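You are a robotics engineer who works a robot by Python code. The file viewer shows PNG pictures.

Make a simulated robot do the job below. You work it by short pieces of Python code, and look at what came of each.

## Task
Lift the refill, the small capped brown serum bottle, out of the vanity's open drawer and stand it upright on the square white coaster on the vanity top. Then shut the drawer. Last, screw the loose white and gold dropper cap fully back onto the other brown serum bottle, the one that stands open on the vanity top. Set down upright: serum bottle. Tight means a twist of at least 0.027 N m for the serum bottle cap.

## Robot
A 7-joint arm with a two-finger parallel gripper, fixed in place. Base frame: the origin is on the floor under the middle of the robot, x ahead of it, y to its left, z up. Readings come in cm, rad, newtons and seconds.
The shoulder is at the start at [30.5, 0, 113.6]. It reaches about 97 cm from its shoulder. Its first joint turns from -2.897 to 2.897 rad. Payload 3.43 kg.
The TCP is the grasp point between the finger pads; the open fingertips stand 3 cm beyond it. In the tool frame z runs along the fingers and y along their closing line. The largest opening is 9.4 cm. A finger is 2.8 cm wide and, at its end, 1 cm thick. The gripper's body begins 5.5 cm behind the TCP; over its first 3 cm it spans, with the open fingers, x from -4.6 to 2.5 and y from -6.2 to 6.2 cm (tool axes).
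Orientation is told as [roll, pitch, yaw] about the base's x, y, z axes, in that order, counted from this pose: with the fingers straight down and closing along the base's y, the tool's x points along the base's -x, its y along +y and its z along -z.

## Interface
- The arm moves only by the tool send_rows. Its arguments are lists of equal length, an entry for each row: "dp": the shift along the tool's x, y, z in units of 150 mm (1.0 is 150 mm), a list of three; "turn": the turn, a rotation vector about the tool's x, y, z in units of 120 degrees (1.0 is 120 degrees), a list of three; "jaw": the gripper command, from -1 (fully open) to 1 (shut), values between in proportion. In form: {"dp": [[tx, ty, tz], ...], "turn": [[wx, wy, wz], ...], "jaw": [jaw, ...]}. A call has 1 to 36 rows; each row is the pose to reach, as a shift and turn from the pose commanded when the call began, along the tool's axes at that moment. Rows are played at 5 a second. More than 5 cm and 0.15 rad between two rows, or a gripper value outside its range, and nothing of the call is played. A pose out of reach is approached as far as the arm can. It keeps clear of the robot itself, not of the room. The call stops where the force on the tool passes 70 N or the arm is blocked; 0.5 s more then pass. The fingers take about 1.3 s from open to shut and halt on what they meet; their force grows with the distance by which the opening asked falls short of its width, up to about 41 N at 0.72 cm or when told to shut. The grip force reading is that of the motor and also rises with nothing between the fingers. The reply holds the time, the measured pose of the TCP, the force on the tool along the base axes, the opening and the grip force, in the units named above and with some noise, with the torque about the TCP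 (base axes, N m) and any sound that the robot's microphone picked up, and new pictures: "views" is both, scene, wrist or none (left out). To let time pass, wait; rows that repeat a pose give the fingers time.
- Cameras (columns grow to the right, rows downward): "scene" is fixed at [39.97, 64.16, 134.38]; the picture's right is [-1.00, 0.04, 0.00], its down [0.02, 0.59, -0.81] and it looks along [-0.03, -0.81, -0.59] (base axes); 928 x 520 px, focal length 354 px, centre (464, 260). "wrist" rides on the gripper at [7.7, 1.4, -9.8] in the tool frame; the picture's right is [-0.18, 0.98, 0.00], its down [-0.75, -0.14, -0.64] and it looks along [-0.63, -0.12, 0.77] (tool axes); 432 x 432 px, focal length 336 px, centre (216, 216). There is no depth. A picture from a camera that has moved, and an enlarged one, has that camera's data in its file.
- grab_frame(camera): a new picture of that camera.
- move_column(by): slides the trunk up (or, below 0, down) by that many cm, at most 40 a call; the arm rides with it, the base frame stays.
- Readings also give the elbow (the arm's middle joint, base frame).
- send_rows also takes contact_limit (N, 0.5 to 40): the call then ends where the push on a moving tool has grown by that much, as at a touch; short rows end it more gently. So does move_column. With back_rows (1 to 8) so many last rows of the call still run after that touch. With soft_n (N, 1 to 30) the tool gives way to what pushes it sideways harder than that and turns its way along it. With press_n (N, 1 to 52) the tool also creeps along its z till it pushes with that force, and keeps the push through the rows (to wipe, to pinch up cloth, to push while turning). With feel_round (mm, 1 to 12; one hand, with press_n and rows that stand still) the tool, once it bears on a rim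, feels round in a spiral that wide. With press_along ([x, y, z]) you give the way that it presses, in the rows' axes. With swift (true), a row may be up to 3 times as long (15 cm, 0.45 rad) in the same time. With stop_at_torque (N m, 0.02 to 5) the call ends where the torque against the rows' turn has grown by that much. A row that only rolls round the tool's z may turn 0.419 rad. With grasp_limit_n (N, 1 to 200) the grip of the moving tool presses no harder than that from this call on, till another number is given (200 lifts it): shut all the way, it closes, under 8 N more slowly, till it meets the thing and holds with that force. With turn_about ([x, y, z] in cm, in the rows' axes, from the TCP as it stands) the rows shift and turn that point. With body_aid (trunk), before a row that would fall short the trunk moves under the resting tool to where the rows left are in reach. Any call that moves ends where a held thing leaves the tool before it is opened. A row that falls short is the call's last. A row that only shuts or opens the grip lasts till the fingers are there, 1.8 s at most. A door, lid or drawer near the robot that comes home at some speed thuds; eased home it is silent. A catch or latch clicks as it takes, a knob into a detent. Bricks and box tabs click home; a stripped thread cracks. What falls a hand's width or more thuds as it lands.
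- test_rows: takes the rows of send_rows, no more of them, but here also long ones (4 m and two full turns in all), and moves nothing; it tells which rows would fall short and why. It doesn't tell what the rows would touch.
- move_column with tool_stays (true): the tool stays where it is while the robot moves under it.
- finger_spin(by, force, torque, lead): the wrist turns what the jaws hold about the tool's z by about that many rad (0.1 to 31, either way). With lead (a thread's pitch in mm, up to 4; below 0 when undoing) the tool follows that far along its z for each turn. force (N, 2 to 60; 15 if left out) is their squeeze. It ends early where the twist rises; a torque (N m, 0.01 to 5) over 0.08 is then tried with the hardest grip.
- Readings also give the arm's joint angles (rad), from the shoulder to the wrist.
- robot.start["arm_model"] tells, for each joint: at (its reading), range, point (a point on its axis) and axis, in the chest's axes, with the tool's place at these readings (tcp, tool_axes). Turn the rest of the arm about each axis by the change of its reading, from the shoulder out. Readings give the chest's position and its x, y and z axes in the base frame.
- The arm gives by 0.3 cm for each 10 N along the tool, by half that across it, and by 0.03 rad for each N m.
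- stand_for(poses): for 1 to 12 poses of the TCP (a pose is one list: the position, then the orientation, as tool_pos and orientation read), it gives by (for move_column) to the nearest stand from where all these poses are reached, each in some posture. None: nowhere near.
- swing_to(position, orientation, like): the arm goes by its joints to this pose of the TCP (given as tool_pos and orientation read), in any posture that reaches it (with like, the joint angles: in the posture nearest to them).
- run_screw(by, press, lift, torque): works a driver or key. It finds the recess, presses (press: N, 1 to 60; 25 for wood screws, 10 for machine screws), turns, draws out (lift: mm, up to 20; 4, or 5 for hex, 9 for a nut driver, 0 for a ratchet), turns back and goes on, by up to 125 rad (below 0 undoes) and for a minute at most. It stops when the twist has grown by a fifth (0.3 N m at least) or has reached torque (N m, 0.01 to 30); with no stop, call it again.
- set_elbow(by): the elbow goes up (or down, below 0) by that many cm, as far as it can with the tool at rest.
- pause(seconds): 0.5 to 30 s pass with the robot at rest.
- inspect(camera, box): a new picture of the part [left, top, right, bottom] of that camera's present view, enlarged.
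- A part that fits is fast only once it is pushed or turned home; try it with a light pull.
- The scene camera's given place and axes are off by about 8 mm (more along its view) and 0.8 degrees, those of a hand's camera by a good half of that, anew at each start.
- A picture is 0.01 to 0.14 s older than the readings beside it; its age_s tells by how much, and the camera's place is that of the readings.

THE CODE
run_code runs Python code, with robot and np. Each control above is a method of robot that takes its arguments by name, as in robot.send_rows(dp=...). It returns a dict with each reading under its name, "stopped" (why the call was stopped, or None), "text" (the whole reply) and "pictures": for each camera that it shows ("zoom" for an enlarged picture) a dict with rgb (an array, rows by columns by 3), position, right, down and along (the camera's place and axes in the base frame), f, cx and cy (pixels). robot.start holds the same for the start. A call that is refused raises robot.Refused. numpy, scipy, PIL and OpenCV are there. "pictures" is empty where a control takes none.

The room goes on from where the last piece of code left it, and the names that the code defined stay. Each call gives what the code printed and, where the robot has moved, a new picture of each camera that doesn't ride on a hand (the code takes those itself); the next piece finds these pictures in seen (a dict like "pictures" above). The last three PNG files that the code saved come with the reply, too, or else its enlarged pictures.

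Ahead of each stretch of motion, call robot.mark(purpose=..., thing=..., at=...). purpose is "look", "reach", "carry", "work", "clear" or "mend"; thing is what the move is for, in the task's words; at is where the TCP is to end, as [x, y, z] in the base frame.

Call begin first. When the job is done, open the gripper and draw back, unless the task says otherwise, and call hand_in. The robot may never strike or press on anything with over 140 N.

Request:
begin()

```text
The code runs in /workdir/runs/start0.
time: 0.0
tool_pos: [47.43, -33.44, 109.96]
orientation: [0.002, 0.001, 0.002]
ft_force: [1.0, 0.3, -1.0]
torque: [-0.02, 0.01, -0.02]
opening: 9.41
grip_force: 0.0
joint angles: [0.127, 1.627, 1.1, 2.218, -1.915, -1.906, -2.417]
elbow: [70.03, -8.57, 117.84]
trunk travel left (down, up): [-25.1, 23.9]
chest position: [30.58, -0.07, 113.6]
chest axes: [[1.0, -0.0004, -0.0015], [0.0004, 1.0, 0.0003], [0.0015, -0.0003, 1.0]]
at 0 s; pictures: scene
```

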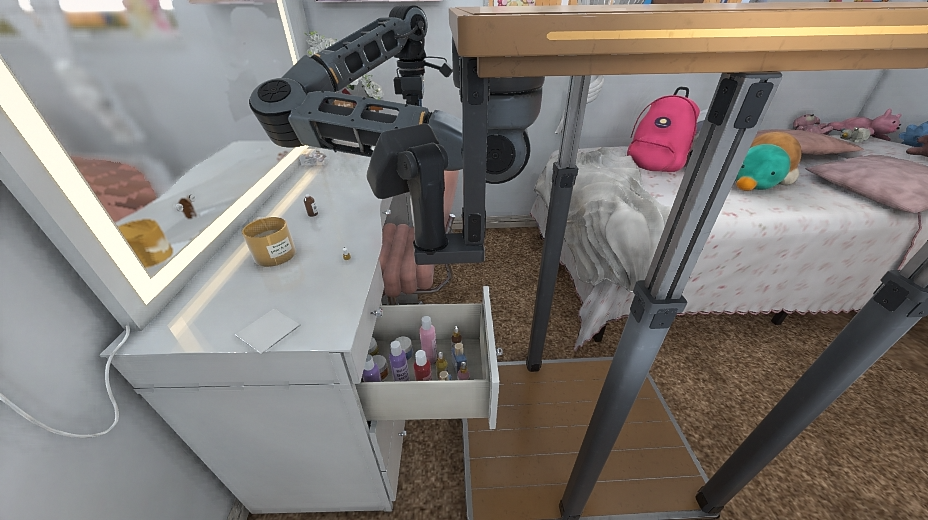

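```python
import json
print({k:v for k,v in robot.start.items() if k not in('pictures',)})
from PIL import Image
def save(p,name,scale=1):
    im=Image.fromarray(p['rgb'])
    if scale!=1: im=im.resize((int(im.width*scale),int(im.height*scale)),Image.LANCZOS)
    im.save(name)
z1=robot.inspect(camera='scene',box=[350,280,510,440]); save(z1['pictures']['zoom'],'z1.png')
z2=robot.inspect(camera='scene',box=[220,180,400,360]); save(z2['pictures']['zoom'],'z2.png')
w=robot.grab_frame(camera='wrist'); save(w['pictures']['wrist'],'w.png',2)
print({k:v for k,v in z1['pictures']['zoom'].items() if k!='rgb'}, z1['pictures']['zoom']['rgb'].shape)
print({k:v for k,v in w['pictures']['wrist'].items() if k!='rgb'})
```

```text
{'stopped': None, 'text': 'time: 0.0\ntool_pos: [47.43, -33.44, 109.96]\norientation: [0.002, 0.001, 0.002]\nft_force: [1.0, 0.3, -1.0]\ntorque: [-0.02, 0.01, -0.02]\nopening: 9.41\ngrip_force: 0.0\njoint angles: [0.127, 1.627, 1.1, 2.218, -1.915, -1.906, -2.417]\nelbow: [70.03, -8.57, 117.84]\ntrunk travel left (down, up): [-25.1, 23.9]\nchest position: [30.58, -0.07, 113.6]\nchest axes: [[1.0, -0.0004, -0.0015], [0.0004, 1.0, 0.0003], [0.0015, -0.0003, 1.0]]', 'time': 0.0, 'tool_pos': [47.43, -33.44, 109.96], 'orientation': [0.002, 0.001, 0.002], 'ft_force': [1.0, 0.3, -1.0], 'torque': [-0.02, 0.01, -0.02], 'opening': 9.41, 'grip_force': 0.0, 'joint angles': [0.127, 1.627, 1.1, 2.218, -1.915, -1.906, -2.417], 'elbow': [70.03, -8.57, 117.84], 'trunk travel left (down, up)': [-25.1, 23.9], 'chest position': [30.58, -0.07, 113.6], 'chest axes': [[1.0, -0.0004, -0.0015], [0.0004, 1.0, 0.0003], [0.0015, -0.0003, 1.0]], 'arm_model': {'at': [0.12828, 1.62682, 1.09956, 2.21779, -1.91393, -1.9052, -2.41746], 'range': [[-2.86234, 2.86234], [-1.46608, 2.16421], [-2.56563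, 2.56563], [0.03491, 2.56563], [-2.86234, 2.86234], [-2.00713, 2.00713], [-3.00197, 3.00197]], 'point': [[-0.18, 0.04, 10.13], [-0.17, 0.04, 0.13], [11.8, -1.51, 0.83], [39.17, -8.54, 4.22], [33.83, -18.16, 9.2], [16.62, -33.35, 17.15], [16.63, -33.36, 10.15]], 'axis': [[0.0015, -0.0003, -1.0], [-0.1279, -0.9918, 0.0001], [0.9901, -0.1277, 0.0576], [-0.0072, -0.4569, -0.8895], [-0.7084, -0.6254, 0.327], [-0.6622, 0.7493, -0.0014], [0.0019, -0.0002, -1.0]], 'slides': [False, False, False, False, False, False, False], 'tcp': [16.66, -33.36, -3.35], 'tool_axes': [[-1.0, 0.0004, -0.0019], [0.0004, 1.0, -0.0002], [0.0019, -0.0002, -1.0]]}}
{'position': array([ 39.97,  64.16, 134.38]), 'right': array([-0.9993,  0.0375,  0.    ]), 'down': array([ 0.0221,  0.5906, -0.8067]), 'along': array([-0.0302, -0.8061, -0.591 ]), 'f': 1152.0, 'cx': 574.5, 'cy': -65.0, 'age_s': 0.112} (520, 928, 3)
{'position': array([ 39.76, -31.98, 119.64]), 'right': array([ 1.844e-01,  9.829e-01, -8.000e-04]), 'down': array([ 0.7542, -0.1409,  0.6414]), 'along': array([ 0.6303, -0.1189, -0.7672]), 'f': 335.8, 'cx': 216.0, 'cy': 216.0, 'age_s': 0.116}
at 0 s; pictures: z1.png, z2.png, w.png
```

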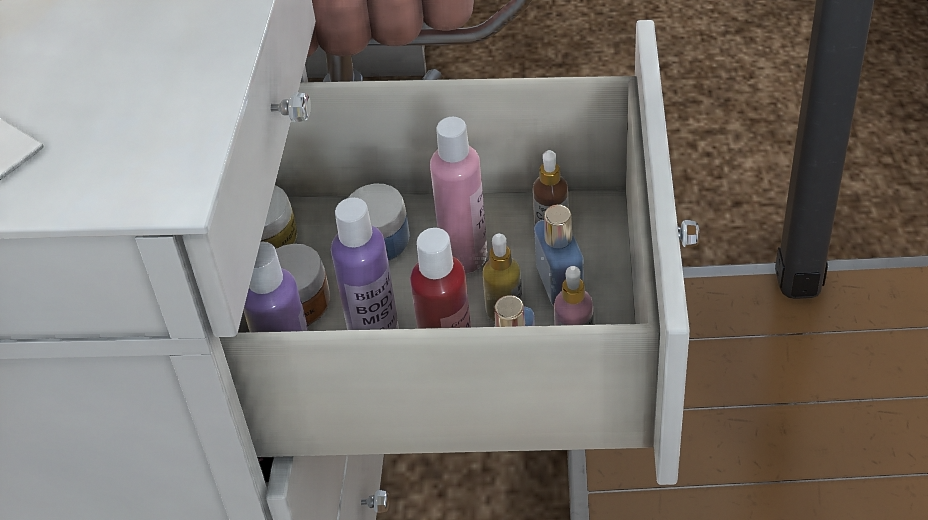

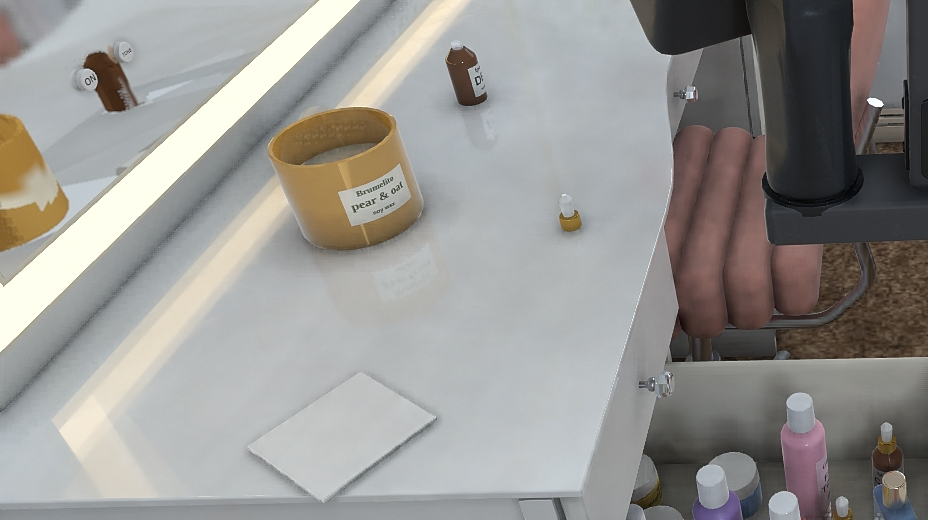

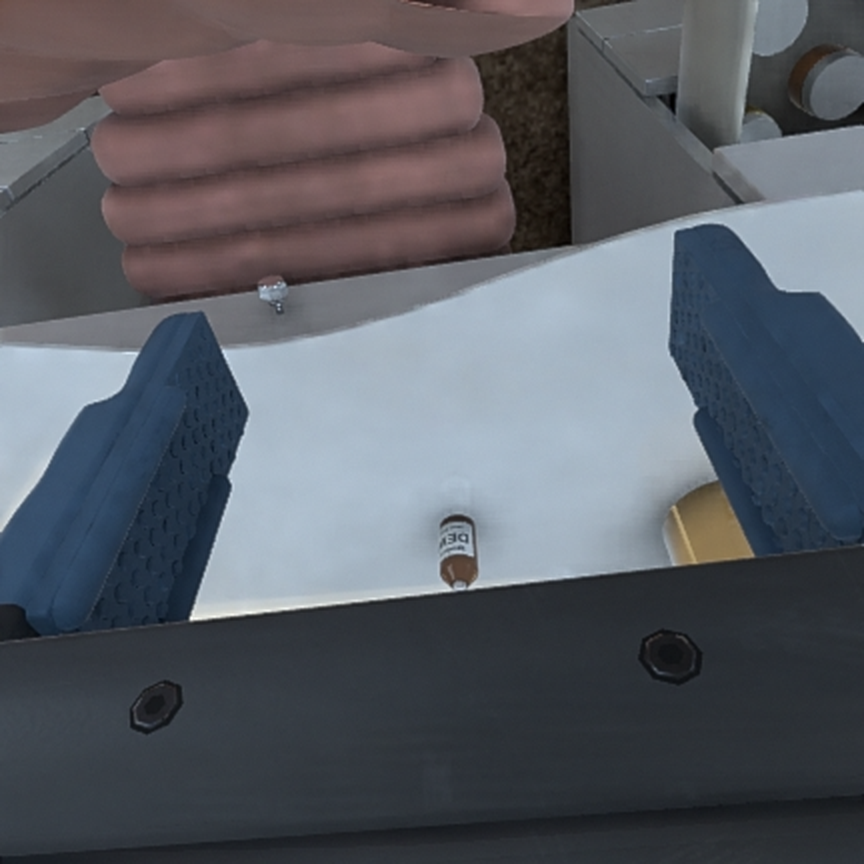

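```python
from scipy.spatial.transform import Rotation as Rot
def ray(p,u,v):
    d=np.array(p['along'])+np.array(p['right'])*(u-p['cx'])/p['f']+np.array(p['down'])*(v-p['cy'])/p['f']
    return np.array(p['position'],float),d/np.linalg.norm(d)
def onz(p,u,v,z):
    o,d=ray(p,u,v); return o+d*(z-o[2])/d[2]
def proj(p,X):
    r=np.array(X,float)-p['position']; z=r@p['along']
    return np.array([p['cx']+p['f']*(r@p['right'])/z,p['cy']+p['f']*(r@p['down'])/z])
def tri(rays):
    A=np.zeros((3,3));b=np.zeros(3)
    for o,d in rays:
        M=np.eye(3)-np.outer(d,d);A+=M;b+=M@o
    X=np.linalg.solve(A,b)
    return X,[round(float(np.linalg.norm(np.cross(X-o,d))),2) for o,d in rays]
np.set_printoptions(precision=3,suppress=True,linewidth=150)
def zoom(cam,box,name=None,scale=1):
    p=robot.inspect(camera=cam,box=box)['pictures']['zoom']
    if name: save(p,name,scale)
    return p
Z1=z1['pictures']['zoom'];Z2=z2['pictures']['zoom'];W0=w['pictures']['wrist'];S0=robot.start['pictures']['scene']
Zb=zoom('scene',[280,185,350,225],'a.png')
Zc=zoom('scene',[312,235,382,275],'b.png')
Wb=zoom('wrist',[190,235,270,315],'c.png',2)
for p in (Zb,Zc,Wb): print(p['f'],p['cx'],p['cy'],p['rgb'].shape)
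```

```text
4608.0 2401.0 975.0 (520, 928, 3)
4608.0 1985.0 325.0 (520, 928, 3)
1813.5 140.4 -102.6 (432, 432, 3)
at 0 s; pictures: a.png, b.png, c.png
```

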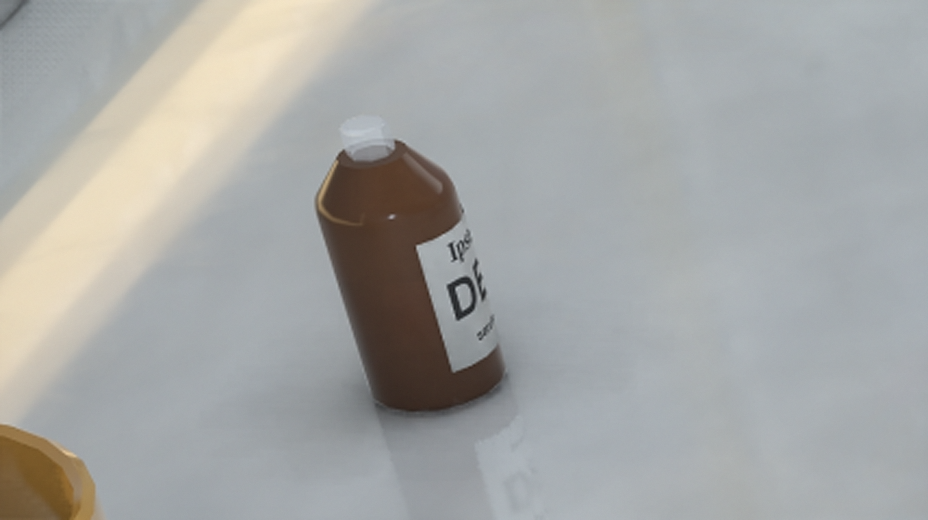

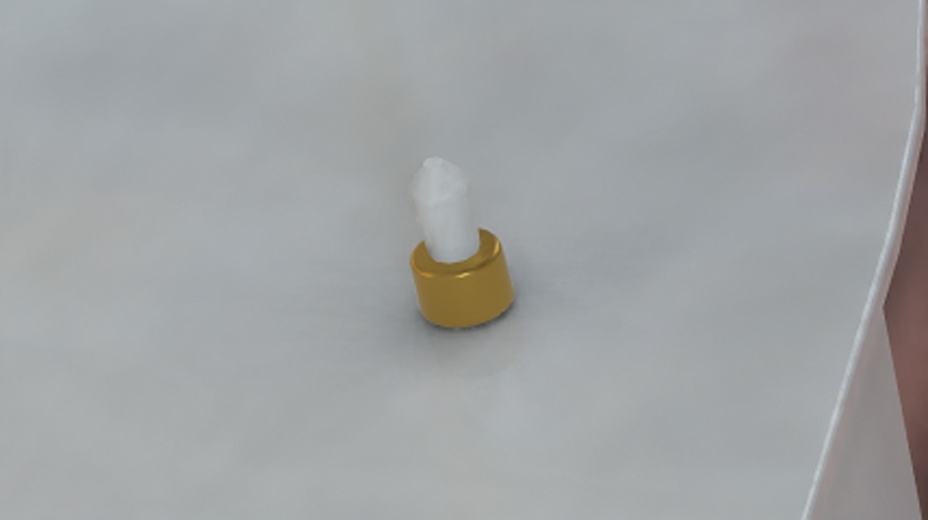

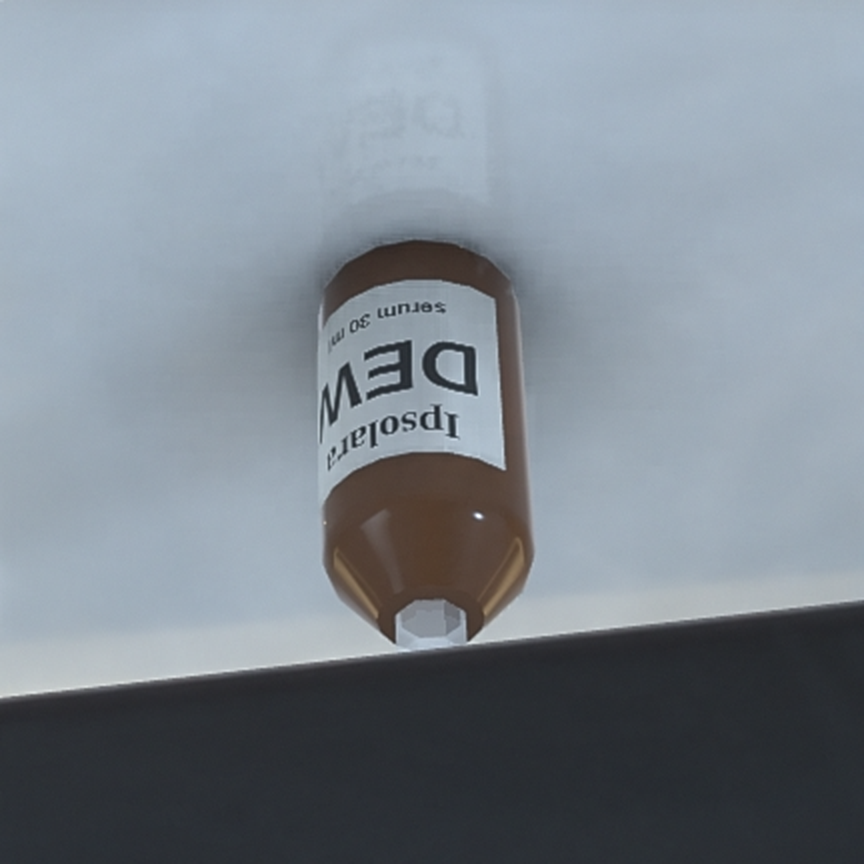

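```python
print('neck base',tri([ray(Zb,371,151),ray(Wb,215.5,312)]))
print('bottom',tri([ray(Zb,440,375),ray(Wb,209,153)]))
print('label corner top',tri([ray(Zb,416,246),ray(Wb,505/2,470/2)]))
print('label corner bot',tri([ray(Zb,453,372),ray(Wb,496/2,297/2)]))
print('knob',tri([ray(Z2,691,94),ray(W0,136,145)]))
Zr=zoom('scene',[422,315,492,355],'a.png')
Zk=zoom('scene',[440,275,560,440],'b.png')
Zv=zoom('scene',[330,190,560,320],'c.png')
```

```text
neck base (array([ 84.72 , -38.105,  85.18 ]), [0.02, 0.02])
bottom (array([ 84.523, -38.097,  79.024]), [0.1, 0.1])
label corner top (array([ 83.665, -36.718,  83.308]), [0.03, 0.03])
label corner bot (array([ 83.587, -36.691,  79.873]), [0.08, 0.08])
knob (array([ 62.263, -48.743,  73.11 ]), [0.45, 0.45])
at 0 s; pictures: a.png, b.png, c.png
```

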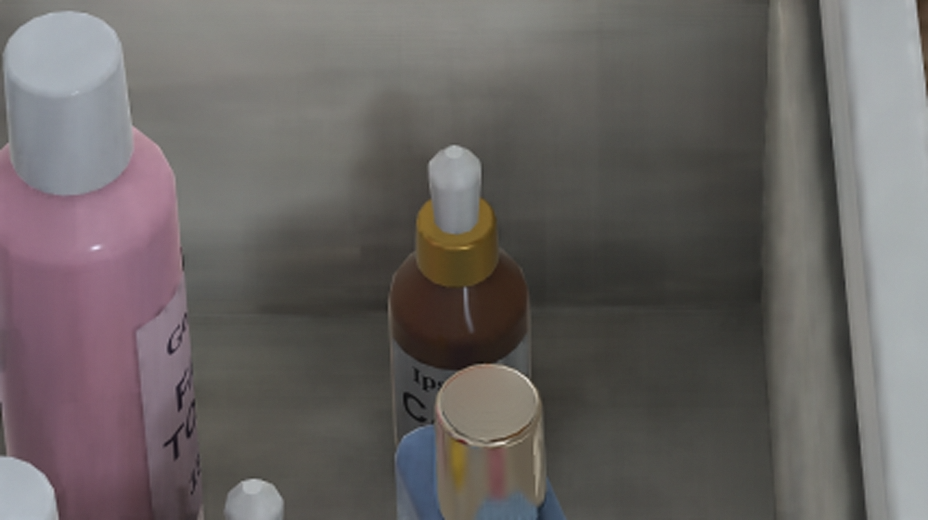

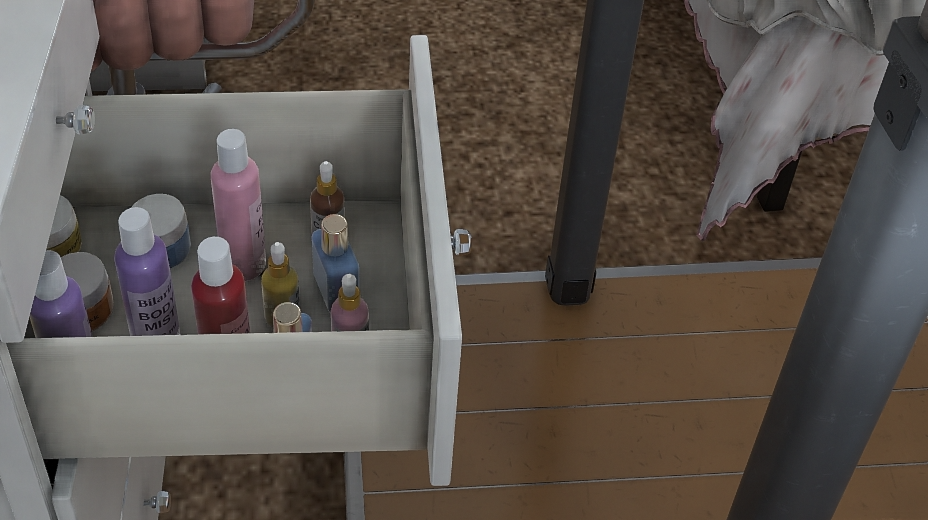

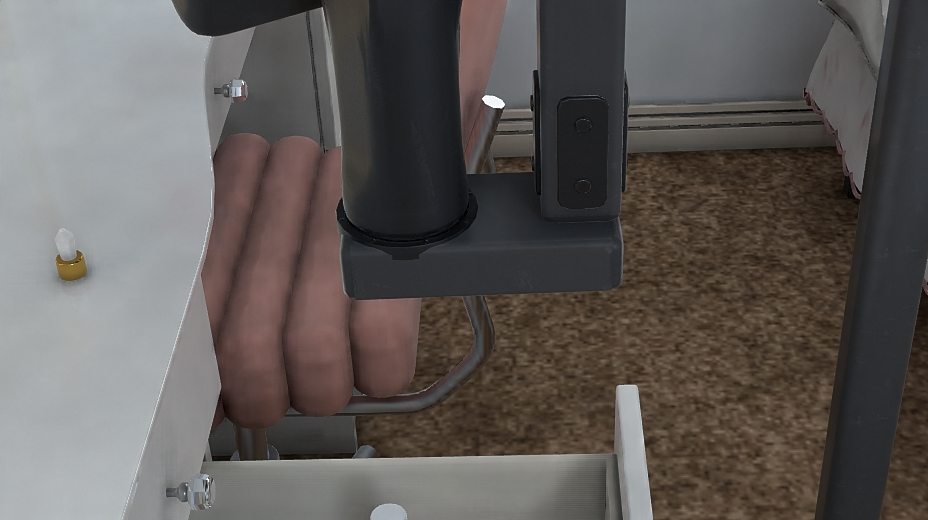

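```python
zt=79.0
print('top front-left corner',onz(Z2,582,498,zt), 'back-left',onz(S0,100,354,zt))
print('front edge',onz(Z2,640,320,zt),onz(Z2,666,225,zt),onz(Z2,668,80,zt))
cs=[onz(Z2,*uv,zt+0.3) for uv in[(361,372),(437,417),(323,499),(248,448)]]
print('coaster',np.array(cs),np.mean(cs,0))
print('cap base',onz(Zc,467,298,zt))
print('candle',onz(Z2,360,212,zt))
print('floor plate',onz(S0,462,364,2),onz(S0,645,356,2),onz(S0,468,518,2),onz(S0,715,515,2))
print('posts',onz(S0,534,368,2),onz(S0,570,512,2),onz(S0,706,503,2))
print('cabinet foot',onz(S0,392,512,0),onz(S0,250,513,0))
def ony(p,u,v,y):
    o,d=ray(p,u,v); return o+d*(y-o[1])/d[1]
def onx(p,u,v,x):
    o,d=ray(p,u,v); return o+d*(x-o[0])/d[0]
for y in (14,16,18):
    print(y,'near wall top',ony(Z1,235,336,y),ony(Z1,655,326,y),'bottom',ony(Z1,258,457,y),ony(Z1,652,447,y),'front',ony(Z1,675,334,y+1.5),ony(Z1,668,484,y+1.5))
```

```text
top front-left corner [60.33  18.258 79.   ] back-left [108.893  16.824  79.   ]
front edge [59.585  0.097 79.   ] [ 59.499 -13.168  79.   ] [ 63.629 -41.688  79.   ]
coaster [[79.791  5.714 79.3  ]
 [72.41  10.67  79.3  ]
 [77.559 17.939 79.3  ]
 [84.753 13.177 79.3  ]] [78.628 11.875 79.3  ]
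cap base [ 68.201 -13.479  79.   ]
candle [ 88.532 -16.342  79.   ]
floor plate [ 37.078 -37.092   2.   ] [-47.433 -38.383   2.   ] [37.117 21.927  2.   ] [-41.614  24.069   2.   ]
posts [  5.04  -33.732   2.   ] [ 4.353 21.522  2.   ] [-40.713  20.689   2.   ]
cabinet foot [61.72  18.705  0.   ] [107.788  17.256   0.   ]
14 near wall top [62.278 14.    62.876] [32.273 14.    62.445] bottom [63.219 14.    46.951] [31.849 14.    46.356] front [31.046 15.5   63.586] [30.569 15.5   43.381]
16 near wall top [61.389 16.    65.727] [32.58  16.    65.313] bottom [62.292 16.    50.437] [32.173 16.    49.866] front [31.412 17.5   66.496] [30.955 17.5   47.121]
18 near wall top [60.499 18.    68.578] [32.887 18.    68.182] bottom [61.365 18.    53.923] [32.496 18.    53.376] front [31.779 19.5   69.406] [31.342 19.5   50.861]
at 0 s; pictures: none, as the robot has not moved
```

```python
print('far wall top',onz(Z1,305,82,65.3),onz(Z1,630,77,65.3),'front far top',onz(Z1,645,21,66.5))
yf=onz(Z1,630,79,65.3)[1]
print('far wall floor line',ony(Zr,300,313,yf+0.5),ony(Zr,760,305,yf+0.5))
# open bottle dims
o,d=ray(Zb,365,125); print('neck top',ony(Zb,365,127,-38.1))
D=(np.array([84.6,-38.1,82])-S0['position'])@S0['along']; print('bottle dia scene',140/4608*D, 'wrist',(105/1813.5)*((np.array([84.6,-38.1,83.5])-W0['position'])@W0['along']))
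print('cap top',ony(Zc,433,161,-13.48),'collar top',ony(Zc,456,250,-13.48))
D=(np.array([68.2,-13.5,80])-S0['position'])@S0['along']; print('cap dia',96/4608*D)
for zf in (50.5,51.5):
    X=onz(Zr,455,152,zf+9.7); D=(X-np.array([0,0,5])-S0['position'])@S0['along']
    print('refill top',X,'dia',138/4608*D,'collar',80/4608*(D-1.5), 'collar top',ony(Zr,456,220,X[1]),'collar bot',ony(Zr,458,263,X[1]),'shoulder',ony(Zr,459,300,X[1]))
print('pink base',onz(Z1,465,256,51),'blue base',onz(Z1,562,300,51))
Xp=onz(Z1,465,256,51);print('pink top',ony(Z1,452,127,Xp[1]))
Xb=onz(Z1,562,300,51);print('blue top',ony(Z1,558,214,Xb[1]))
print('knob',ony(Z1,690,233,1.0),'upper knob',ony(Z1,298,107,1.0))

AM=robot.start['arm_model']
def fk(q,chest=np.array([30.58,-0.07,113.6])):
    pts=[np.array(p,float) for p in AM['point']]; ax=[np.array(a,float) for a in AM['axis']]
    tcp=np.array(AM['tcp'],float); T=np.array(AM['tool_axes'],float).T
    for i in range(7):
        Rm=Rot.from_rotvec(ax[i]/np.linalg.norm(ax[i])*(q[i]-AM['at'][i])).as_matrix(); c=pts[i]
        for j in range(i+1,7): pts[j]=c+Rm@(pts[j]-c); ax[j]=Rm@ax[j]
        tcp=c+Rm@(tcp-c); T=Rm@T
    return tcp+chest,T,[p+chest for p in pts],ax
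print(fk(np.zeros(7)))
```

```text
far wall top [60.516 -9.457 65.3  ] [32.404 -9.028 65.3  ] front far top [ 30.62  -15.029  66.5  ]
far wall floor line [43.186 -8.277 51.818] [32.469 -8.277 51.635]
neck top [ 84.686 -38.1    85.79 ]
bottle dia scene 3.4040094618055554 wrist 3.28385852770885
cap top [ 68.223 -13.48   82.393] collar top [ 68.191 -13.48   80.204]
cap dia 1.955995
refill top [39.535 -5.327 60.2  ] dia 3.0793102001071326 collar 1.7590656957142798 collar top [39.541 -5.327 58.054] collar bot [39.514 -5.327 56.668] shoulder [39.507 -5.327 55.457]
refill top [39.541 -4.391 61.2  ] dia 3.038991864890671 collar 1.7356927477627078 collar top [39.546 -4.391 59.083] collar bot [39.52  -4.391 57.715] shoulder [39.513 -4.391 56.521]
pink base [47.221 -1.774 51.   ] blue base [38.753  3.158 51.   ]
pink top [47.358 -1.774 67.168]
blue top [39.002  3.158 62.092]
knob [27.847  1.    56.624] upper knob [58.473  1.    72.565]
(array([30.571, -0.067, 17.226]), array([[-1.   ,  0.   ,  0.001],
       [ 0.   ,  1.   , -0.   ],
       [-0.001, -0.   , -1.   ]]), [array([ 30.4 ,  -0.03, 123.73]), array([ 30.41 ,  -0.031, 113.73 ]), array([ 30.432,  -0.041, 101.64 ]), array([34.373, -0.05 , 73.453]), array([30.485, -0.058, 62.019]), array([30.528, -0.068, 37.726]), array([30.547, -0.066, 30.726])], [array([ 0.002, -0.   , -1.   ]), array([ 0., -1.,  0.]), array([ 0.002, -0.   , -1.   ]), array([ 0., -1.,  0.]), array([ 0.002, -0.   , -1.   ]), array([-0., -1.,  0.]), array([ 0.001, -0.   , -1.   ])])
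at 0 s; pictures: none, as the robot has not moved
```

```python
Zg=zoom('scene',[370,40,480,200],'a.png')
print(proj(Zg,[47.43,-33.44,109.96]),proj(Zg,W0['position']),proj(Zg,[47.43,-33.44,115.46]))
Zg2=zoom('scene',[340,0,600,270],'b.png')
Wd=zoom('wrist',[280,0,432,152],'c.png',2)
```

```text
[452.946 246.446] [545.431 115.135] [447.946 172.429]
at 0 s; pictures: a.png, b.png, c.png
```

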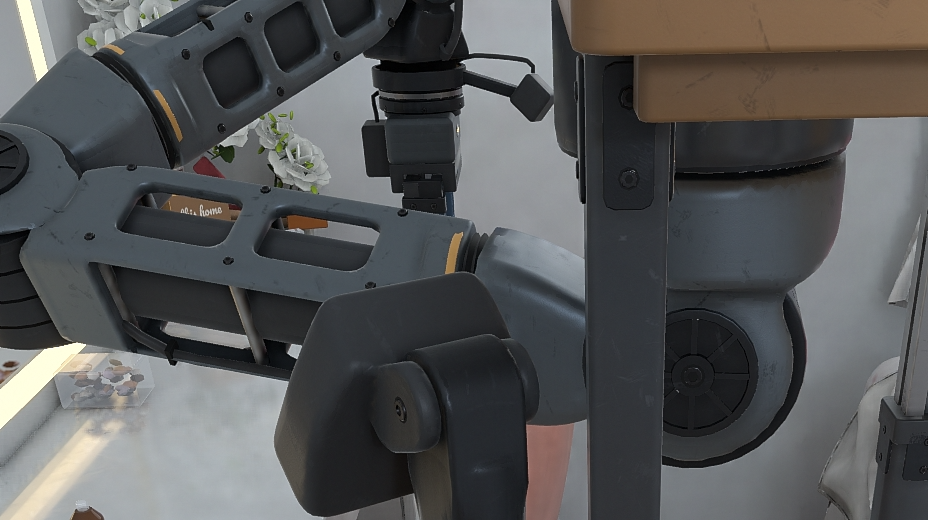

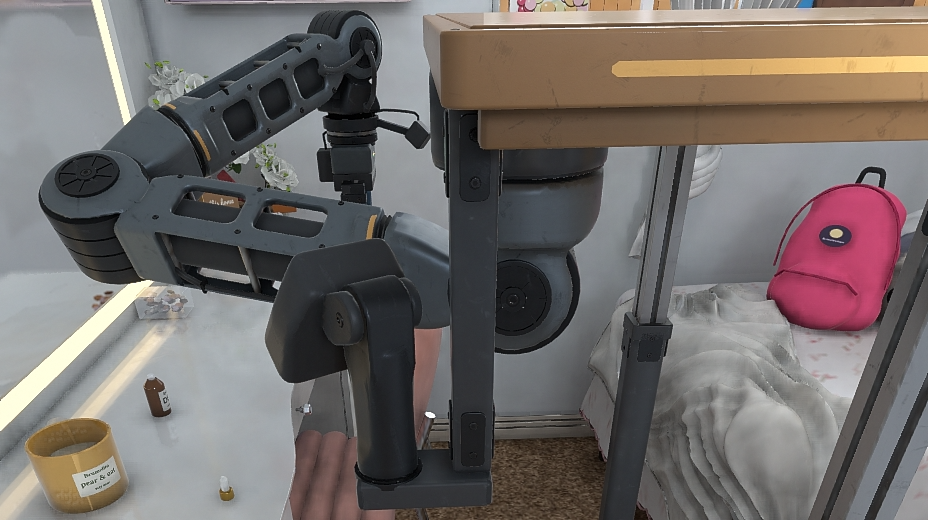

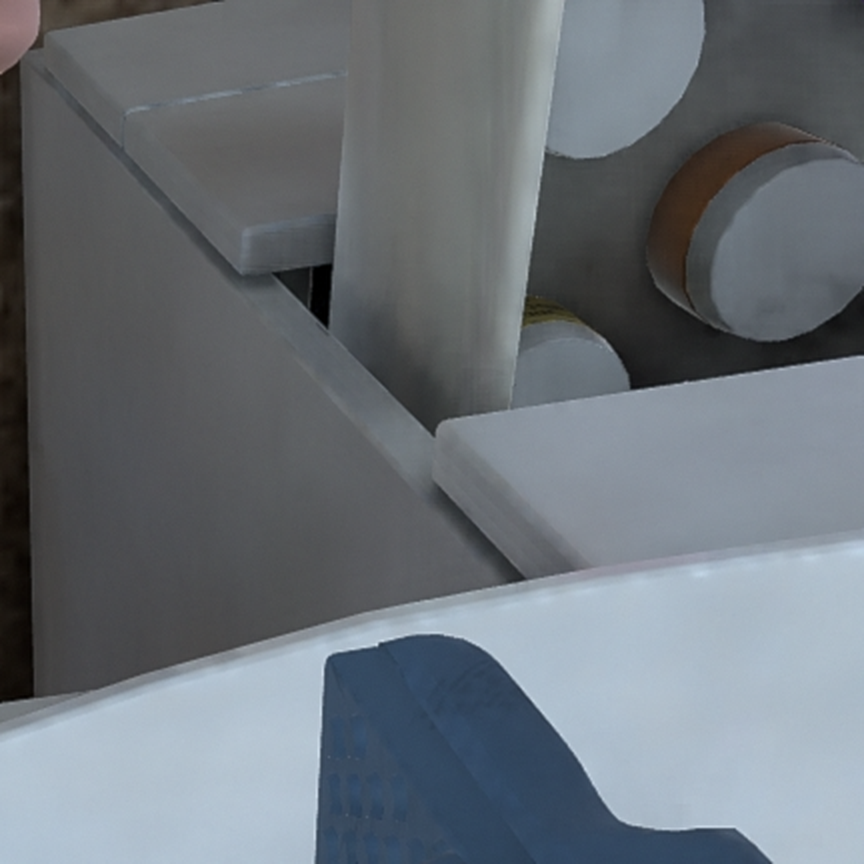

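```python
from scipy.spatial.transform import Slerp
from scipy.interpolate import CubicSpline, PchipInterpolator
R0=np.diag([-1.,1.,-1.])
def Rof(rpy): return Rot.from_euler('xyz',rpy).as_matrix()@R0
def rpyof(R): return Rot.from_matrix(R@R0.T).as_euler('xyz')
def jawof(op): return float(np.clip(1-2*op/9.4,-1,1))
def now(n=4):
    rs=[robot.grab_frame(camera='wrist') for _ in range(n)]
    return rs
rs=now(5)
print(rs[0].keys())
for r in rs: print(r['text'][:300].replace('\n',' | '))
poses=[[38,-4.5,60,0,0,0],[38,-4.5,82,0,0,0],[77,12,89,0,0,0],[25,3,62,0,-1.0,0],[57,3,62,0,-1.0,0],[67,-13.5,82,0,0,0],[83,-38,88,0,0,0]]
print(robot.stand_for(poses=poses))
poses[1][2]=85
print(robot.stand_for(poses=poses))
```

```text
dict_keys(['stopped', 'text', 'taken', 'pictures'])
taken
taken
taken
taken
taken
{'stopped': None, 'text': 'by: 20.0', 'by': 20.0, 'pictures': {}}
{'stopped': None, 'text': 'by: None', 'by': None, 'pictures': {}}
at 0 s; pictures: scene
```

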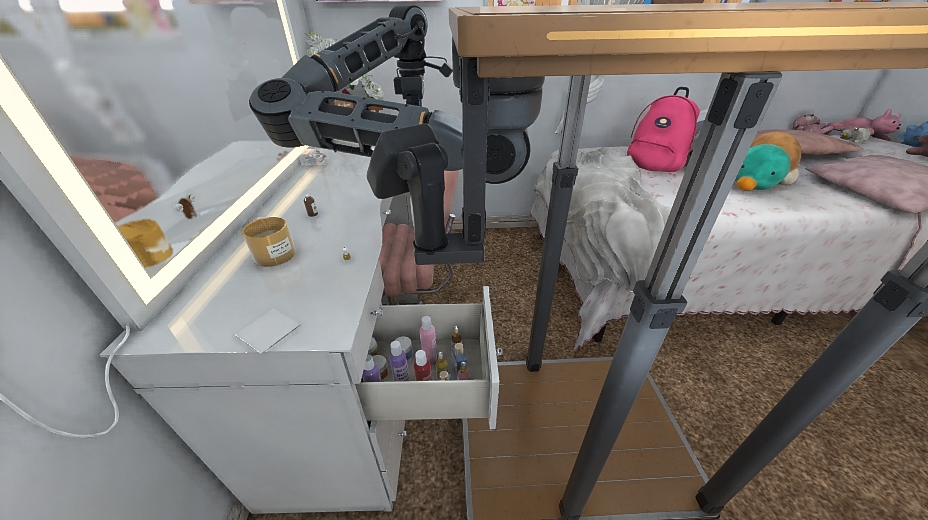

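```python
robot.mark(purpose='reach',thing='refill serum bottle',at=[38,-4.5,61])
r=robot.move_column(by=22,tool_stays=True)
print(r['text'])
LAST=r
```

```text
time: 4.1
tool_pos: [47.49, -33.35, 109.83]
orientation: [0.002, 0.001, 0.002]
ft_force: [-0.5, -0.1, -0.4]
torque: [0.06, 0.01, 0.01]
opening: 9.41
grip_force: 0.1
joint angles: [0.038, 1.306, 1.576, 2.32, -1.372, -1.747, -2.34]
elbow: [68.99, -5.23, 124.89]
trunk travel left (down, up): [-47.1, 1.9]
chest position: [30.64, -0.01, 135.57]
chest axes: [[1.0, 0.0, -0.0015], [0.0, 1.0, 0.0003], [0.0015, -0.0003, 1.0]]
at 4 s; pictures: scene
```

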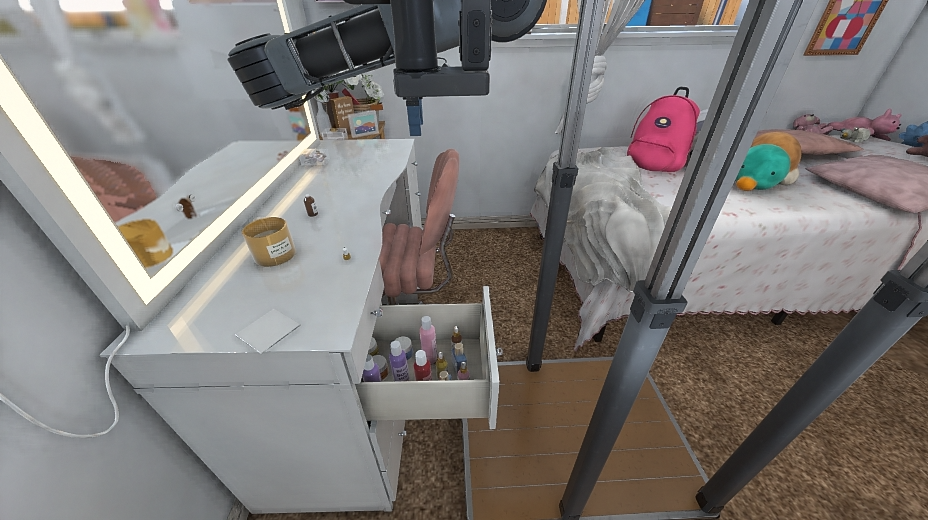

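```python
Zf1=zoom('scene',[385,92,455,140],'a.png')
for y in (-4.7,4.7): print(proj(Zf1,[47.49,-33.35+y,106.83]))
Zch=zoom('scene',[370,140,490,300],'b.png')
print('chair near', [ony(S0,440,165,y) for y in (-28,-35)],[ony(S0,452,150,y) for y in (-50,-65)])

CMD={'p':np.array([47.47,-33.38,109.88]),'R':Rof([0.002,0.001,0.002]),'jaw':-1.0}
def rows_from(P,Rs,J):
    p0,Rc=CMD['p'],CMD['R']
    dp=[(Rc.T@(np.array(p)-p0)/15).tolist() for p in P]
    tn=[(Rot.from_matrix(Rc.T@R).as_rotvec()/np.radians(120)).tolist() for R in Rs]
    return dict(dp=dp,turn=tn,jaw=[float(j) for j in J])
def ease(n,ramp=0.3):
    t=np.linspace(0,1,2001); v=np.clip(np.minimum(t,1-t)/ramp,0,1); v=np.sin(v*np.pi/2)**2*0.9+0.1*(v>0)
    s=np.cumsum(v); s=(s-s[0])/(s[-1]-s[0]); return np.interp(np.arange(1,n+1)/n,t,s)
def path(wps,R=None,jaw=None,n=15,rspan=(0,1),jspan=(0,1),ramp=0.3):
    W=np.vstack([CMD['p']]+[np.array(x,float) for x in wps])
    d=np.r_[0,np.cumsum(np.maximum(np.linalg.norm(np.diff(W,axis=0),axis=1),1e-4))]
    sp=PchipInterpolator(d/d[-1],W); u=np.linspace(0,1,1001); L=np.r_[0,np.cumsum(np.linalg.norm(np.diff(sp(u),axis=0),axis=1)+1e-9)]
    s=ease(n,ramp); P=sp(np.interp(s,L/L[-1],u))
    R=CMD['R'] if R is None else R; jaw=CMD['jaw'] if jaw is None else jaw
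    f=lambda sp_: np.clip((s-sp_[0])/(sp_[1]-sp_[0]),0,1)
    Rs=Slerp([0,1],Rot.from_matrix([CMD['R'],R]))(f(rspan)).as_matrix()
    J=CMD['jaw']+(jaw-CMD['jaw'])*f(jspan)
    return list(P),list(Rs),list(J)
LOG=[]
def go(T,show=True,**kw):
    global LAST
    r=robot.send_rows(**rows_from(*T),**kw); LAST=r; LOG.append(r)
    if r['stopped'] or any(k in kw for k in('press_n','soft_n')):
        CMD.update(p=np.array(r['tool_pos'],float),R=Rof(r['orientation']),jaw=T[2][-1])
    else: CMD.update(p=np.array(T[0][-1],float),R=T[1][-1],jaw=T[2][-1])
    if show: print(r['text']); print('stopped:',r['stopped'],'cmd',CMD['p'],rpyof(CMD['R']))
    return r
def test(T): print(robot.test_rows(**rows_from(*T))['text'])
T=path([[50,-19,97],[45,-9.5,86],[38,-4.8,76]],R=Rof([0,0,0]),jaw=jawof(4.4),n=16)
print(np.array(T[0])); test(T)
```

```text
[498.075 338.769]
[476.062 449.858]
chair near [array([ 42.975, -28.   ,  98.655]), array([ 43.204, -35.   ,  95.941])] [array([ 39.598, -50.   ,  95.12 ]), array([ 39.549, -65.   ,  89.961])]
[[ 47.657 -32.978 109.564]
 [ 48.06  -32.042 108.819]
 [ 48.704 -30.252 107.362]
 [ 49.373 -27.647 105.154]
 [ 49.81  -24.631 102.464]
 [ 49.977 -21.63   99.629]
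 [ 49.993 -18.711  96.704]
 [ 49.317 -15.875  93.79 ]
 [ 47.916 -13.239  90.937]
 [ 46.181 -10.873  88.029]
 [ 44.378  -8.85   84.912]
 [ 42.377  -7.162  81.805]
 [ 40.47   -5.949  79.168]
 [ 39.079  -5.249  77.359]
 [ 38.327  -4.928  76.408]
 [ 38.     -4.8    76.   ]]
would fall short: row 12, 13, 14, 15, 16 (row 12: joint 3 at its end (1 is at the shoulder); short by 4.3 cm and 0.0 rad; another posture of the arm reaches the last pose; with body_aid the robot looks for a place from which the rows are in reach)
at 4 s; pictures: scene, a.png, b.png
```

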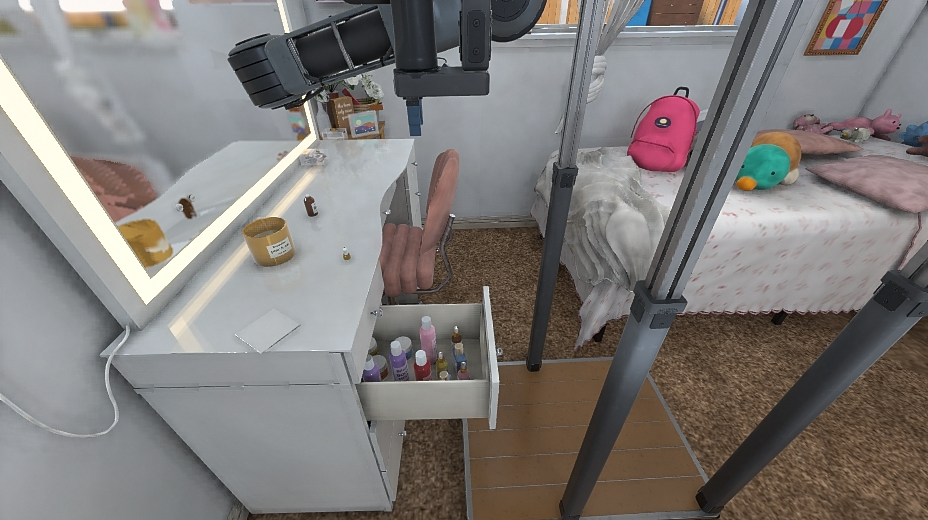

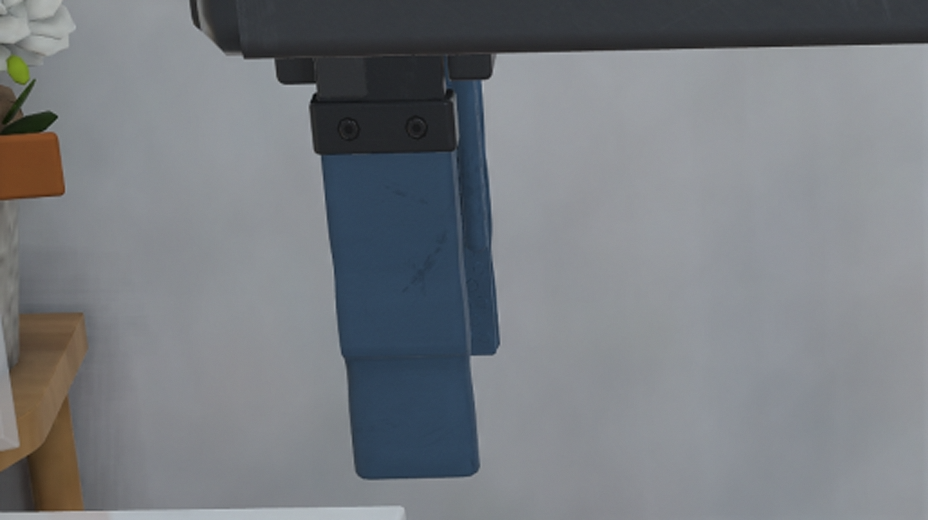

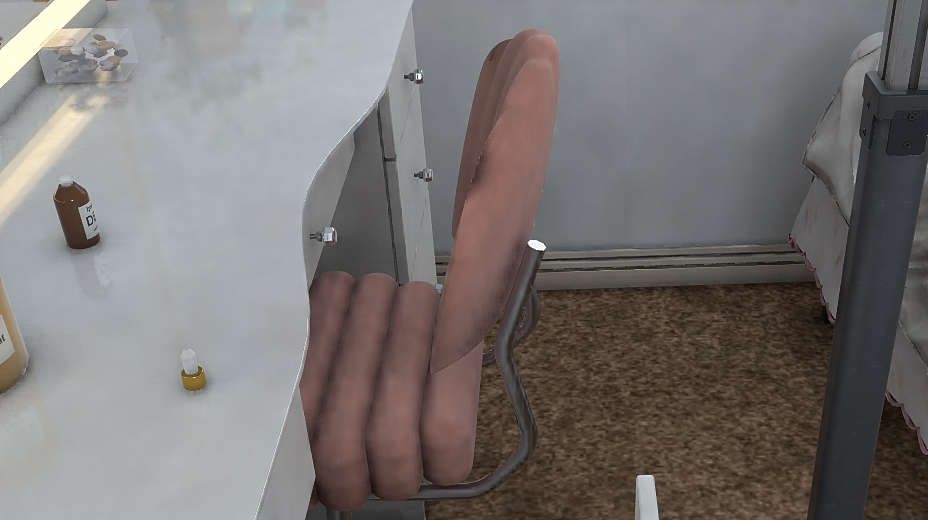

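```python
from scipy.optimize import least_squares
RG=np.array(AM['range']); CH=np.array(LAST['chest position'])
_t,_T,_P,_A=fk(np.zeros(7),np.zeros(3)); _A=[a/np.linalg.norm(a) for a in _A]
def rod(a,t):
    K=np.array([[0,-a[2],a[1]],[a[2],0,-a[0]],[-a[1],a[0],0]]); return np.eye(3)+np.sin(t)*K+(1-np.cos(t))*K@K
def FK(q,ch=None):
    ch=CH if ch is None else ch
    R=np.eye(3);t=ch.copy();P=[];A=[]
    for i in range(7):
        P.append(R@_P[i]+t);A.append(R@_A[i]);Ri=rod(_A[i],q[i]);t=t+R@(_P[i]-Ri@_P[i]);R=R@Ri
    return R@_t+t,R@_T,P,A
def IK(p,R,q0,fix=None,it=60,center=0.0,ch=None):
    q=np.array(q0,float)
    for k in range(it):
        t,T,P,A=FK(q,ch); e=np.r_[(np.array(p)-t)/30,Rot.from_matrix(R@T.T).as_rotvec()]
        if np.linalg.norm(e)<1e-4 and k>0: break
        J=np.array([np.r_[np.cross(A[i],t-P[i])/30,A[i]] for i in range(7)]).T
        w=np.ones(7)
        if fix is not None: w[fix]=0
        for _ in range(3):
            Jw=J*w; Ji=Jw.T@np.linalg.inv(Jw@Jw.T+1e-4*np.eye(6)); dq=Ji@e
            if k==0 and center: x=(q-RG.mean(1))/(RG[:,1]-RG[:,0])*2; dq+=w*((np.eye(7)-Ji@Jw)@(-center*x**3))
            bad=((q<=RG[:,0]+1e-6)&(dq<0))|((q>=RG[:,1]-1e-6)&(dq>0))
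            if not bad.any(): break
            w[bad]=0
        dq*=min(1,0.3/np.abs(dq).max()); q=np.clip(q+dq,RG[:,0],RG[:,1])
    return q,np.linalg.norm(e)
qn=np.array(LAST['joint angles']); print(FK(qn)[0])
BOX={'vanity':([58,-110,0],[110,19,79]),'chair':([37,-70,50],[46,-27,97]),'drawer':([28,-13,48],[60,19,69]),'post':([0,-37,0],[8,-30,150]),'post2':([0,18,0],[8,25,150])}
def clr(q):
    t,T,P,A=FK(q); S=[(P[1]+(P[3]-P[1])*a,6) for a in(.5,.75,1)]+[(P[3]+(P[5]-P[3])*a,5) for a in(.33,.66,1)]+[(t-T[:,2]*9,6),(t,3),(t+T@[9,1.4,-11.5],2.5)]
    return min((round(float(np.linalg.norm(np.maximum(0,np.maximum(np.array(lo)-c,c-np.array(hi))))-rr),1),k) for k,(lo,hi) in BOX.items() for c,rr in S)
for tgt in ([38,-4.8,78],[42,-8,84]):
  for q1 in (-2.7,-2.4,-2.0,-1.5,-1.0,-0.5,0,0.5,1.0,1.5,2.0,2.4,2.7):
    q,e=IK(tgt,Rof([0,0,0]),[q1,-0.9,0,2.2,0,-1.2,-q1],fix=0)
    qs=[qn+(q-qn)*s for s in np.linspace(0,1,21)]; ts=np.array([FK(x)[0] for x in qs])
    a=ts[0];b=ts[-1];u=(b-a)/np.linalg.norm(b-a)
    tilt=max(np.degrees(np.arccos(-FK(x)[1][2,2])) for x in qs)
    print(q,round(e,4),'elbow',FK(q)[2][3].round(0),'dev',np.linalg.norm(np.cross(ts-a,u),axis=1).max().round(0),'tilt',round(tilt),min(clr(x) for x in qs))
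```

```text
[ 47.374 -33.346 110.154]
code10:39: RuntimeWarning: invalid value encountered in arccos
  tilt=max(np.degrees(np.arccos(-FK(x)[1][2,2])) for x in qs)
Traceback (most recent call last):
  File "code10", line 40, in <module>
    print(q,round(e,4),'elbow',FK(q)[2][3].round(0),'dev',np.linalg.norm(np.cross(ts-a,u),axis=1).max().round(0),'tilt',round(tilt),min(clr(x) for x in qs))
                                                                                                                        ~~~~~^^^^^^
ValueError: cannot convert float NaN to integer
at 4 s; pictures: none, as the robot has not moved
```

```python
def swingcheck(qa,qb):
    qs=[qa+(qb-qa)*s for s in np.linspace(0,1,21)]; ts=np.array([FK(x)[0] for x in qs])
    a=ts[0];b=ts[-1];u=(b-a)/np.linalg.norm(b-a)
    tilt=max(np.degrees(np.arccos(np.clip(-FK(x)[1][2,2],-1,1))) for x in qs)
    return 'dev',float(np.linalg.norm(np.cross(ts-a,u),axis=1).max().round(0)),'tilt',round(tilt),min(clr(x) for x in qs)
for tgt in ([38,-4.8,78],[42,-8,84]):
  for q1 in (-2.7,-2.4,-2.0,-1.5,-1.0,-0.5,0,0.5,1.0,1.5,2.0,2.4,2.7):
    q,e=IK(tgt,Rof([0,0,0]),[q1,-0.9,0,2.2,0,-1.2,-q1],fix=0)
    print(q,round(e,4),'elbow',FK(q)[2][3].round(0),*swingcheck(qn,q))
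```

```text
[-2.7   -1.275 -0.035  2.304 -0.039 -1.028  2.731] 0.0 elbow [ 64. -16. 120.] dev 50.0 tilt 65 (3.7, 'chair')
[-2.4   -1.274  0.045  2.304  0.051 -1.03   2.361] 0.0 elbow [ 58. -25. 120.] dev 47.0 tilt 63 (2.0, 'chair')
[-2.    -1.237  0.145  2.304  0.157 -1.075  1.877] 0.0 elbow [ 46. -33. 119.] dev 42.0 tilt 61 (2.2, 'chair')
[-1.5   -1.145  0.238  2.304  0.236 -1.18   1.309] 0.0 elbow [ 29. -35. 116.] dev 36.0 tilt 57 (1.8, 'vanity')
[-1.    -1.027  0.272  2.304  0.242 -1.302  0.791] 0.0 elbow [ 14. -28. 112.] dev 29.0 tilt 54 (0.2, 'post')
[-0.5   -0.917  0.238  2.304  0.192 -1.405  0.321] 0.0 elbow [  5. -15. 108.] dev 21.0 tilt 51 (2.9, 'vanity')
[ 0.    -0.84   0.146  2.304  0.109 -1.471 -0.109] 0.0 elbow [  3.  -1. 106.] dev 15.0 tilt 51 (3.4, 'chair')
[ 0.5   -0.809  0.019  2.304  0.014 -1.497 -0.514] 0.0 elbow [  7.  13. 105.] dev 12.0 tilt 52 (-3.3, 'chair')
[ 1.    -0.826 -0.112  2.304 -0.083 -1.482 -0.917] 0.0 elbow [ 16.  23. 106.] dev 17.0 tilt 54 (-6.0, 'chair')
[ 1.5   -0.89  -0.217  2.304 -0.171 -1.428 -1.338] 0.0 elbow [ 29.  29. 107.] dev 26.0 tilt 57 (1.5, 'chair')
[ 2.    -0.993 -0.269  2.304 -0.233 -1.335 -1.795] 0.0 elbow [ 45.  28. 111.] dev 36.0 tilt 60 (0.6, 'post')
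[ 2.4   -1.088 -0.263  2.304 -0.248 -1.24  -2.194] 0.0 elbow [ 56.  22. 114.] dev 44.0 tilt 63 (-4.7, 'post')
[ 2.7   -1.157 -0.231  2.304 -0.231 -1.166 -2.514] 0.0 elbow [ 63.  14. 116.] dev 49.0 tilt 64 (-6.0, 'post')
[-2.7   -1.466 -0.08   2.42  -0.098 -0.971  2.765] 0.0349 elbow [ 66. -17. 128.] dev 46.0 tilt 69 (2.6, 'chair')
[-2.4   -1.466  0.062  2.42   0.077 -0.971  2.349] 0.0374 elbow [ 60. -27. 128.] dev 42.0 tilt 67 (1.8, 'chair')
[-2.    -1.445  0.236  2.425  0.281 -1.002  1.816] 0.0 elbow [ 48. -36. 127.] dev 37.0 tilt 64 (3.8, 'chair')
[-1.5   -1.278  0.407  2.425  0.42  -1.203  1.217] 0.0 elbow [ 29. -38. 121.] dev 30.0 tilt 57 (5.2, 'vanity')
[-1.    -1.054  0.48   2.425  0.418 -1.437  0.689] 0.0 elbow [ 14. -29. 113.] dev 24.0 tilt 50 (0.1, 'post')
[-0.5   -0.851  0.426  2.425  0.317 -1.62   0.225] 0.0001 elbow [  7. -15. 106.] dev 17.0 tilt 46 (7.3, 'vanity')
[ 0.    -0.72   0.268  2.425  0.177 -1.722 -0.176] 0.0 elbow [  7.  -1. 103.] dev 12.0 tilt 46 (4.5, 'chair')
[ 0.5   -0.668  0.051  2.425  0.031 -1.76  -0.534] 0.0 elbow [ 11.  10. 102.] dev 9.0 tilt 47 (-0.4, 'chair')
[ 1.    -0.688 -0.177  2.425 -0.115 -1.745 -0.883] 0.0 elbow [ 19.  19. 102.] dev 13.0 tilt 50 (-3.0, 'chair')
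[ 1.5   -0.784 -0.367  2.425 -0.259 -1.674 -1.261] 0.0 elbow [ 30.  26. 105.] dev 22.0 tilt 55 (-2.0, 'chair')
[ 2.    -0.958 -0.472  2.425 -0.383 -1.526 -1.696] 0.0 elbow [ 45.  27. 110.] dev 32.0 tilt 60 (5.1, 'post')
[ 2.4   -1.136 -0.468  2.425 -0.434 -1.355 -2.092] 0.0 elbow [ 58.  22. 116.] dev 41.0 tilt 65 (-3.0, 'post')
[ 2.7   -1.269 -0.413  2.425 -0.423 -1.212 -2.414] 0.0 elbow [ 65.  15. 120.] dev 47.0 tilt 68 (-5.6, 'post')
at 4 s; pictures: none, as the robot has not moved
```

```python
def sim(T,q,center=0.0,every=3):
    out=[]
    for i,(p,R) in enumerate(zip(T[0],T[1])):
        q,e=IK(p,R,q,center=center); out.append(q)
        if every and (i%every==0 or i==len(T[0])-1): print(i+1,np.round(p,0),q,round(e,3),'elb',FK(q)[2][3].round(0),clr(q))
    return out
_=sim(T,qn)
print()
for mid in ([50,-17,95],[50,-14,92],[49,-12,88]):
    T1=path([[50,-22,100],mid],R=Rof([0,0,0]),n=10); qm=sim(T1,qn,every=0)[-1]; print('mid',mid,qm); test(T1)
    for q1 in (-0.5,-0.25,0,0.3):
        q,e=IK([38,-4.8,78],Rof([0,0,0]),[q1,-0.9,0,2.2,0,-1.2,-q1],fix=0)
        print('  ',q,*swingcheck(qm,q))
```

```text
1 [ 48. -33. 110.] [ 0.021  1.298  1.591  2.322 -1.36  -1.741 -2.33 ] 0.0 elb [ 69.  -5. 125.] (9.7, 'chair')
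4 [ 49. -28. 105.] [-0.166  1.251  1.739  2.402 -1.236 -1.696 -2.244] 0.0 elb [ 69.   2. 122.] (5.8, 'chair')
7 [ 50. -19.  97.] [-0.472  1.21   2.079  2.467 -0.96  -1.562 -2.094] 0.0 elb [ 65.  14. 120.] (6.2, 'chair')
10 [ 46. -11.  88.] [-0.683  1.184  2.473  2.454 -0.624 -1.401 -2.048] 0.0 elb [ 60.  21. 118.] (10.1, 'chair')
13 [40. -6. 79.] [-1.037  0.929  2.566  2.336 -0.446 -1.497 -1.736] 0.256 elb [ 48.  25. 109.] (10.4, 'vanity')
16 [38. -5. 76.] [-1.037  0.893  2.566  2.288 -0.423 -1.484 -1.734] 0.38 elb [ 47.  24. 108.] (9.0, 'drawer')

mid [50, -17, 95] [-0.525  1.216  2.152  2.466 -0.904 -1.519 -2.066]
every row is in reach
   [-0.5   -0.917  0.238  2.304  0.192 -1.405  0.321] dev 13.0 tilt 56 (1.7, 'chair')
   [-0.25  -0.873  0.198  2.304  0.153 -1.443  0.102] dev 12.0 tilt 55 (1.2, 'chair')
   [ 0.    -0.84   0.146  2.304  0.109 -1.471 -0.109] dev 14.0 tilt 55 (0.9, 'chair')
   [ 0.3   -0.816  0.072  2.304  0.053 -1.491 -0.354] dev 18.0 tilt 55 (-0.8, 'chair')
mid [50, -14, 92] [-0.616  1.222  2.272  2.449 -0.811 -1.446 -2.012]
every row is in reach
   [-0.5   -0.917  0.238  2.304  0.192 -1.405  0.321] dev 13.0 tilt 57 (2.4, 'chair')
   [-0.25  -0.873  0.198  2.304  0.153 -1.443  0.102] dev 16.0 tilt 56 (1.9, 'chair')
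   [ 0.    -0.84   0.146  2.304  0.109 -1.471 -0.109] dev 18.0 tilt 56 (1.4, 'chair')
   [ 0.3   -0.816  0.072  2.304  0.053 -1.491 -0.354] dev 22.0 tilt 56 (-0.9, 'chair')
mid [49, -12, 88] [-0.667  1.197  2.4    2.401 -0.698 -1.376 -1.991]
every row is in reach
   [-0.5   -0.917  0.238  2.304  0.192 -1.405  0.321] dev 16.0 tilt 57 (1.8, 'chair')
   [-0.25  -0.873  0.198  2.304  0.153 -1.443  0.102] dev 19.0 tilt 56 (1.4, 'chair')
   [ 0.    -0.84   0.146  2.304  0.109 -1.471 -0.109] dev 21.0 tilt 55 (0.9, 'chair')
   [ 0.3   -0.816  0.072  2.304  0.053 -1.491 -0.354] dev 25.0 tilt 55 (-1.5, 'chair')
at 4 s; pictures: scene
```

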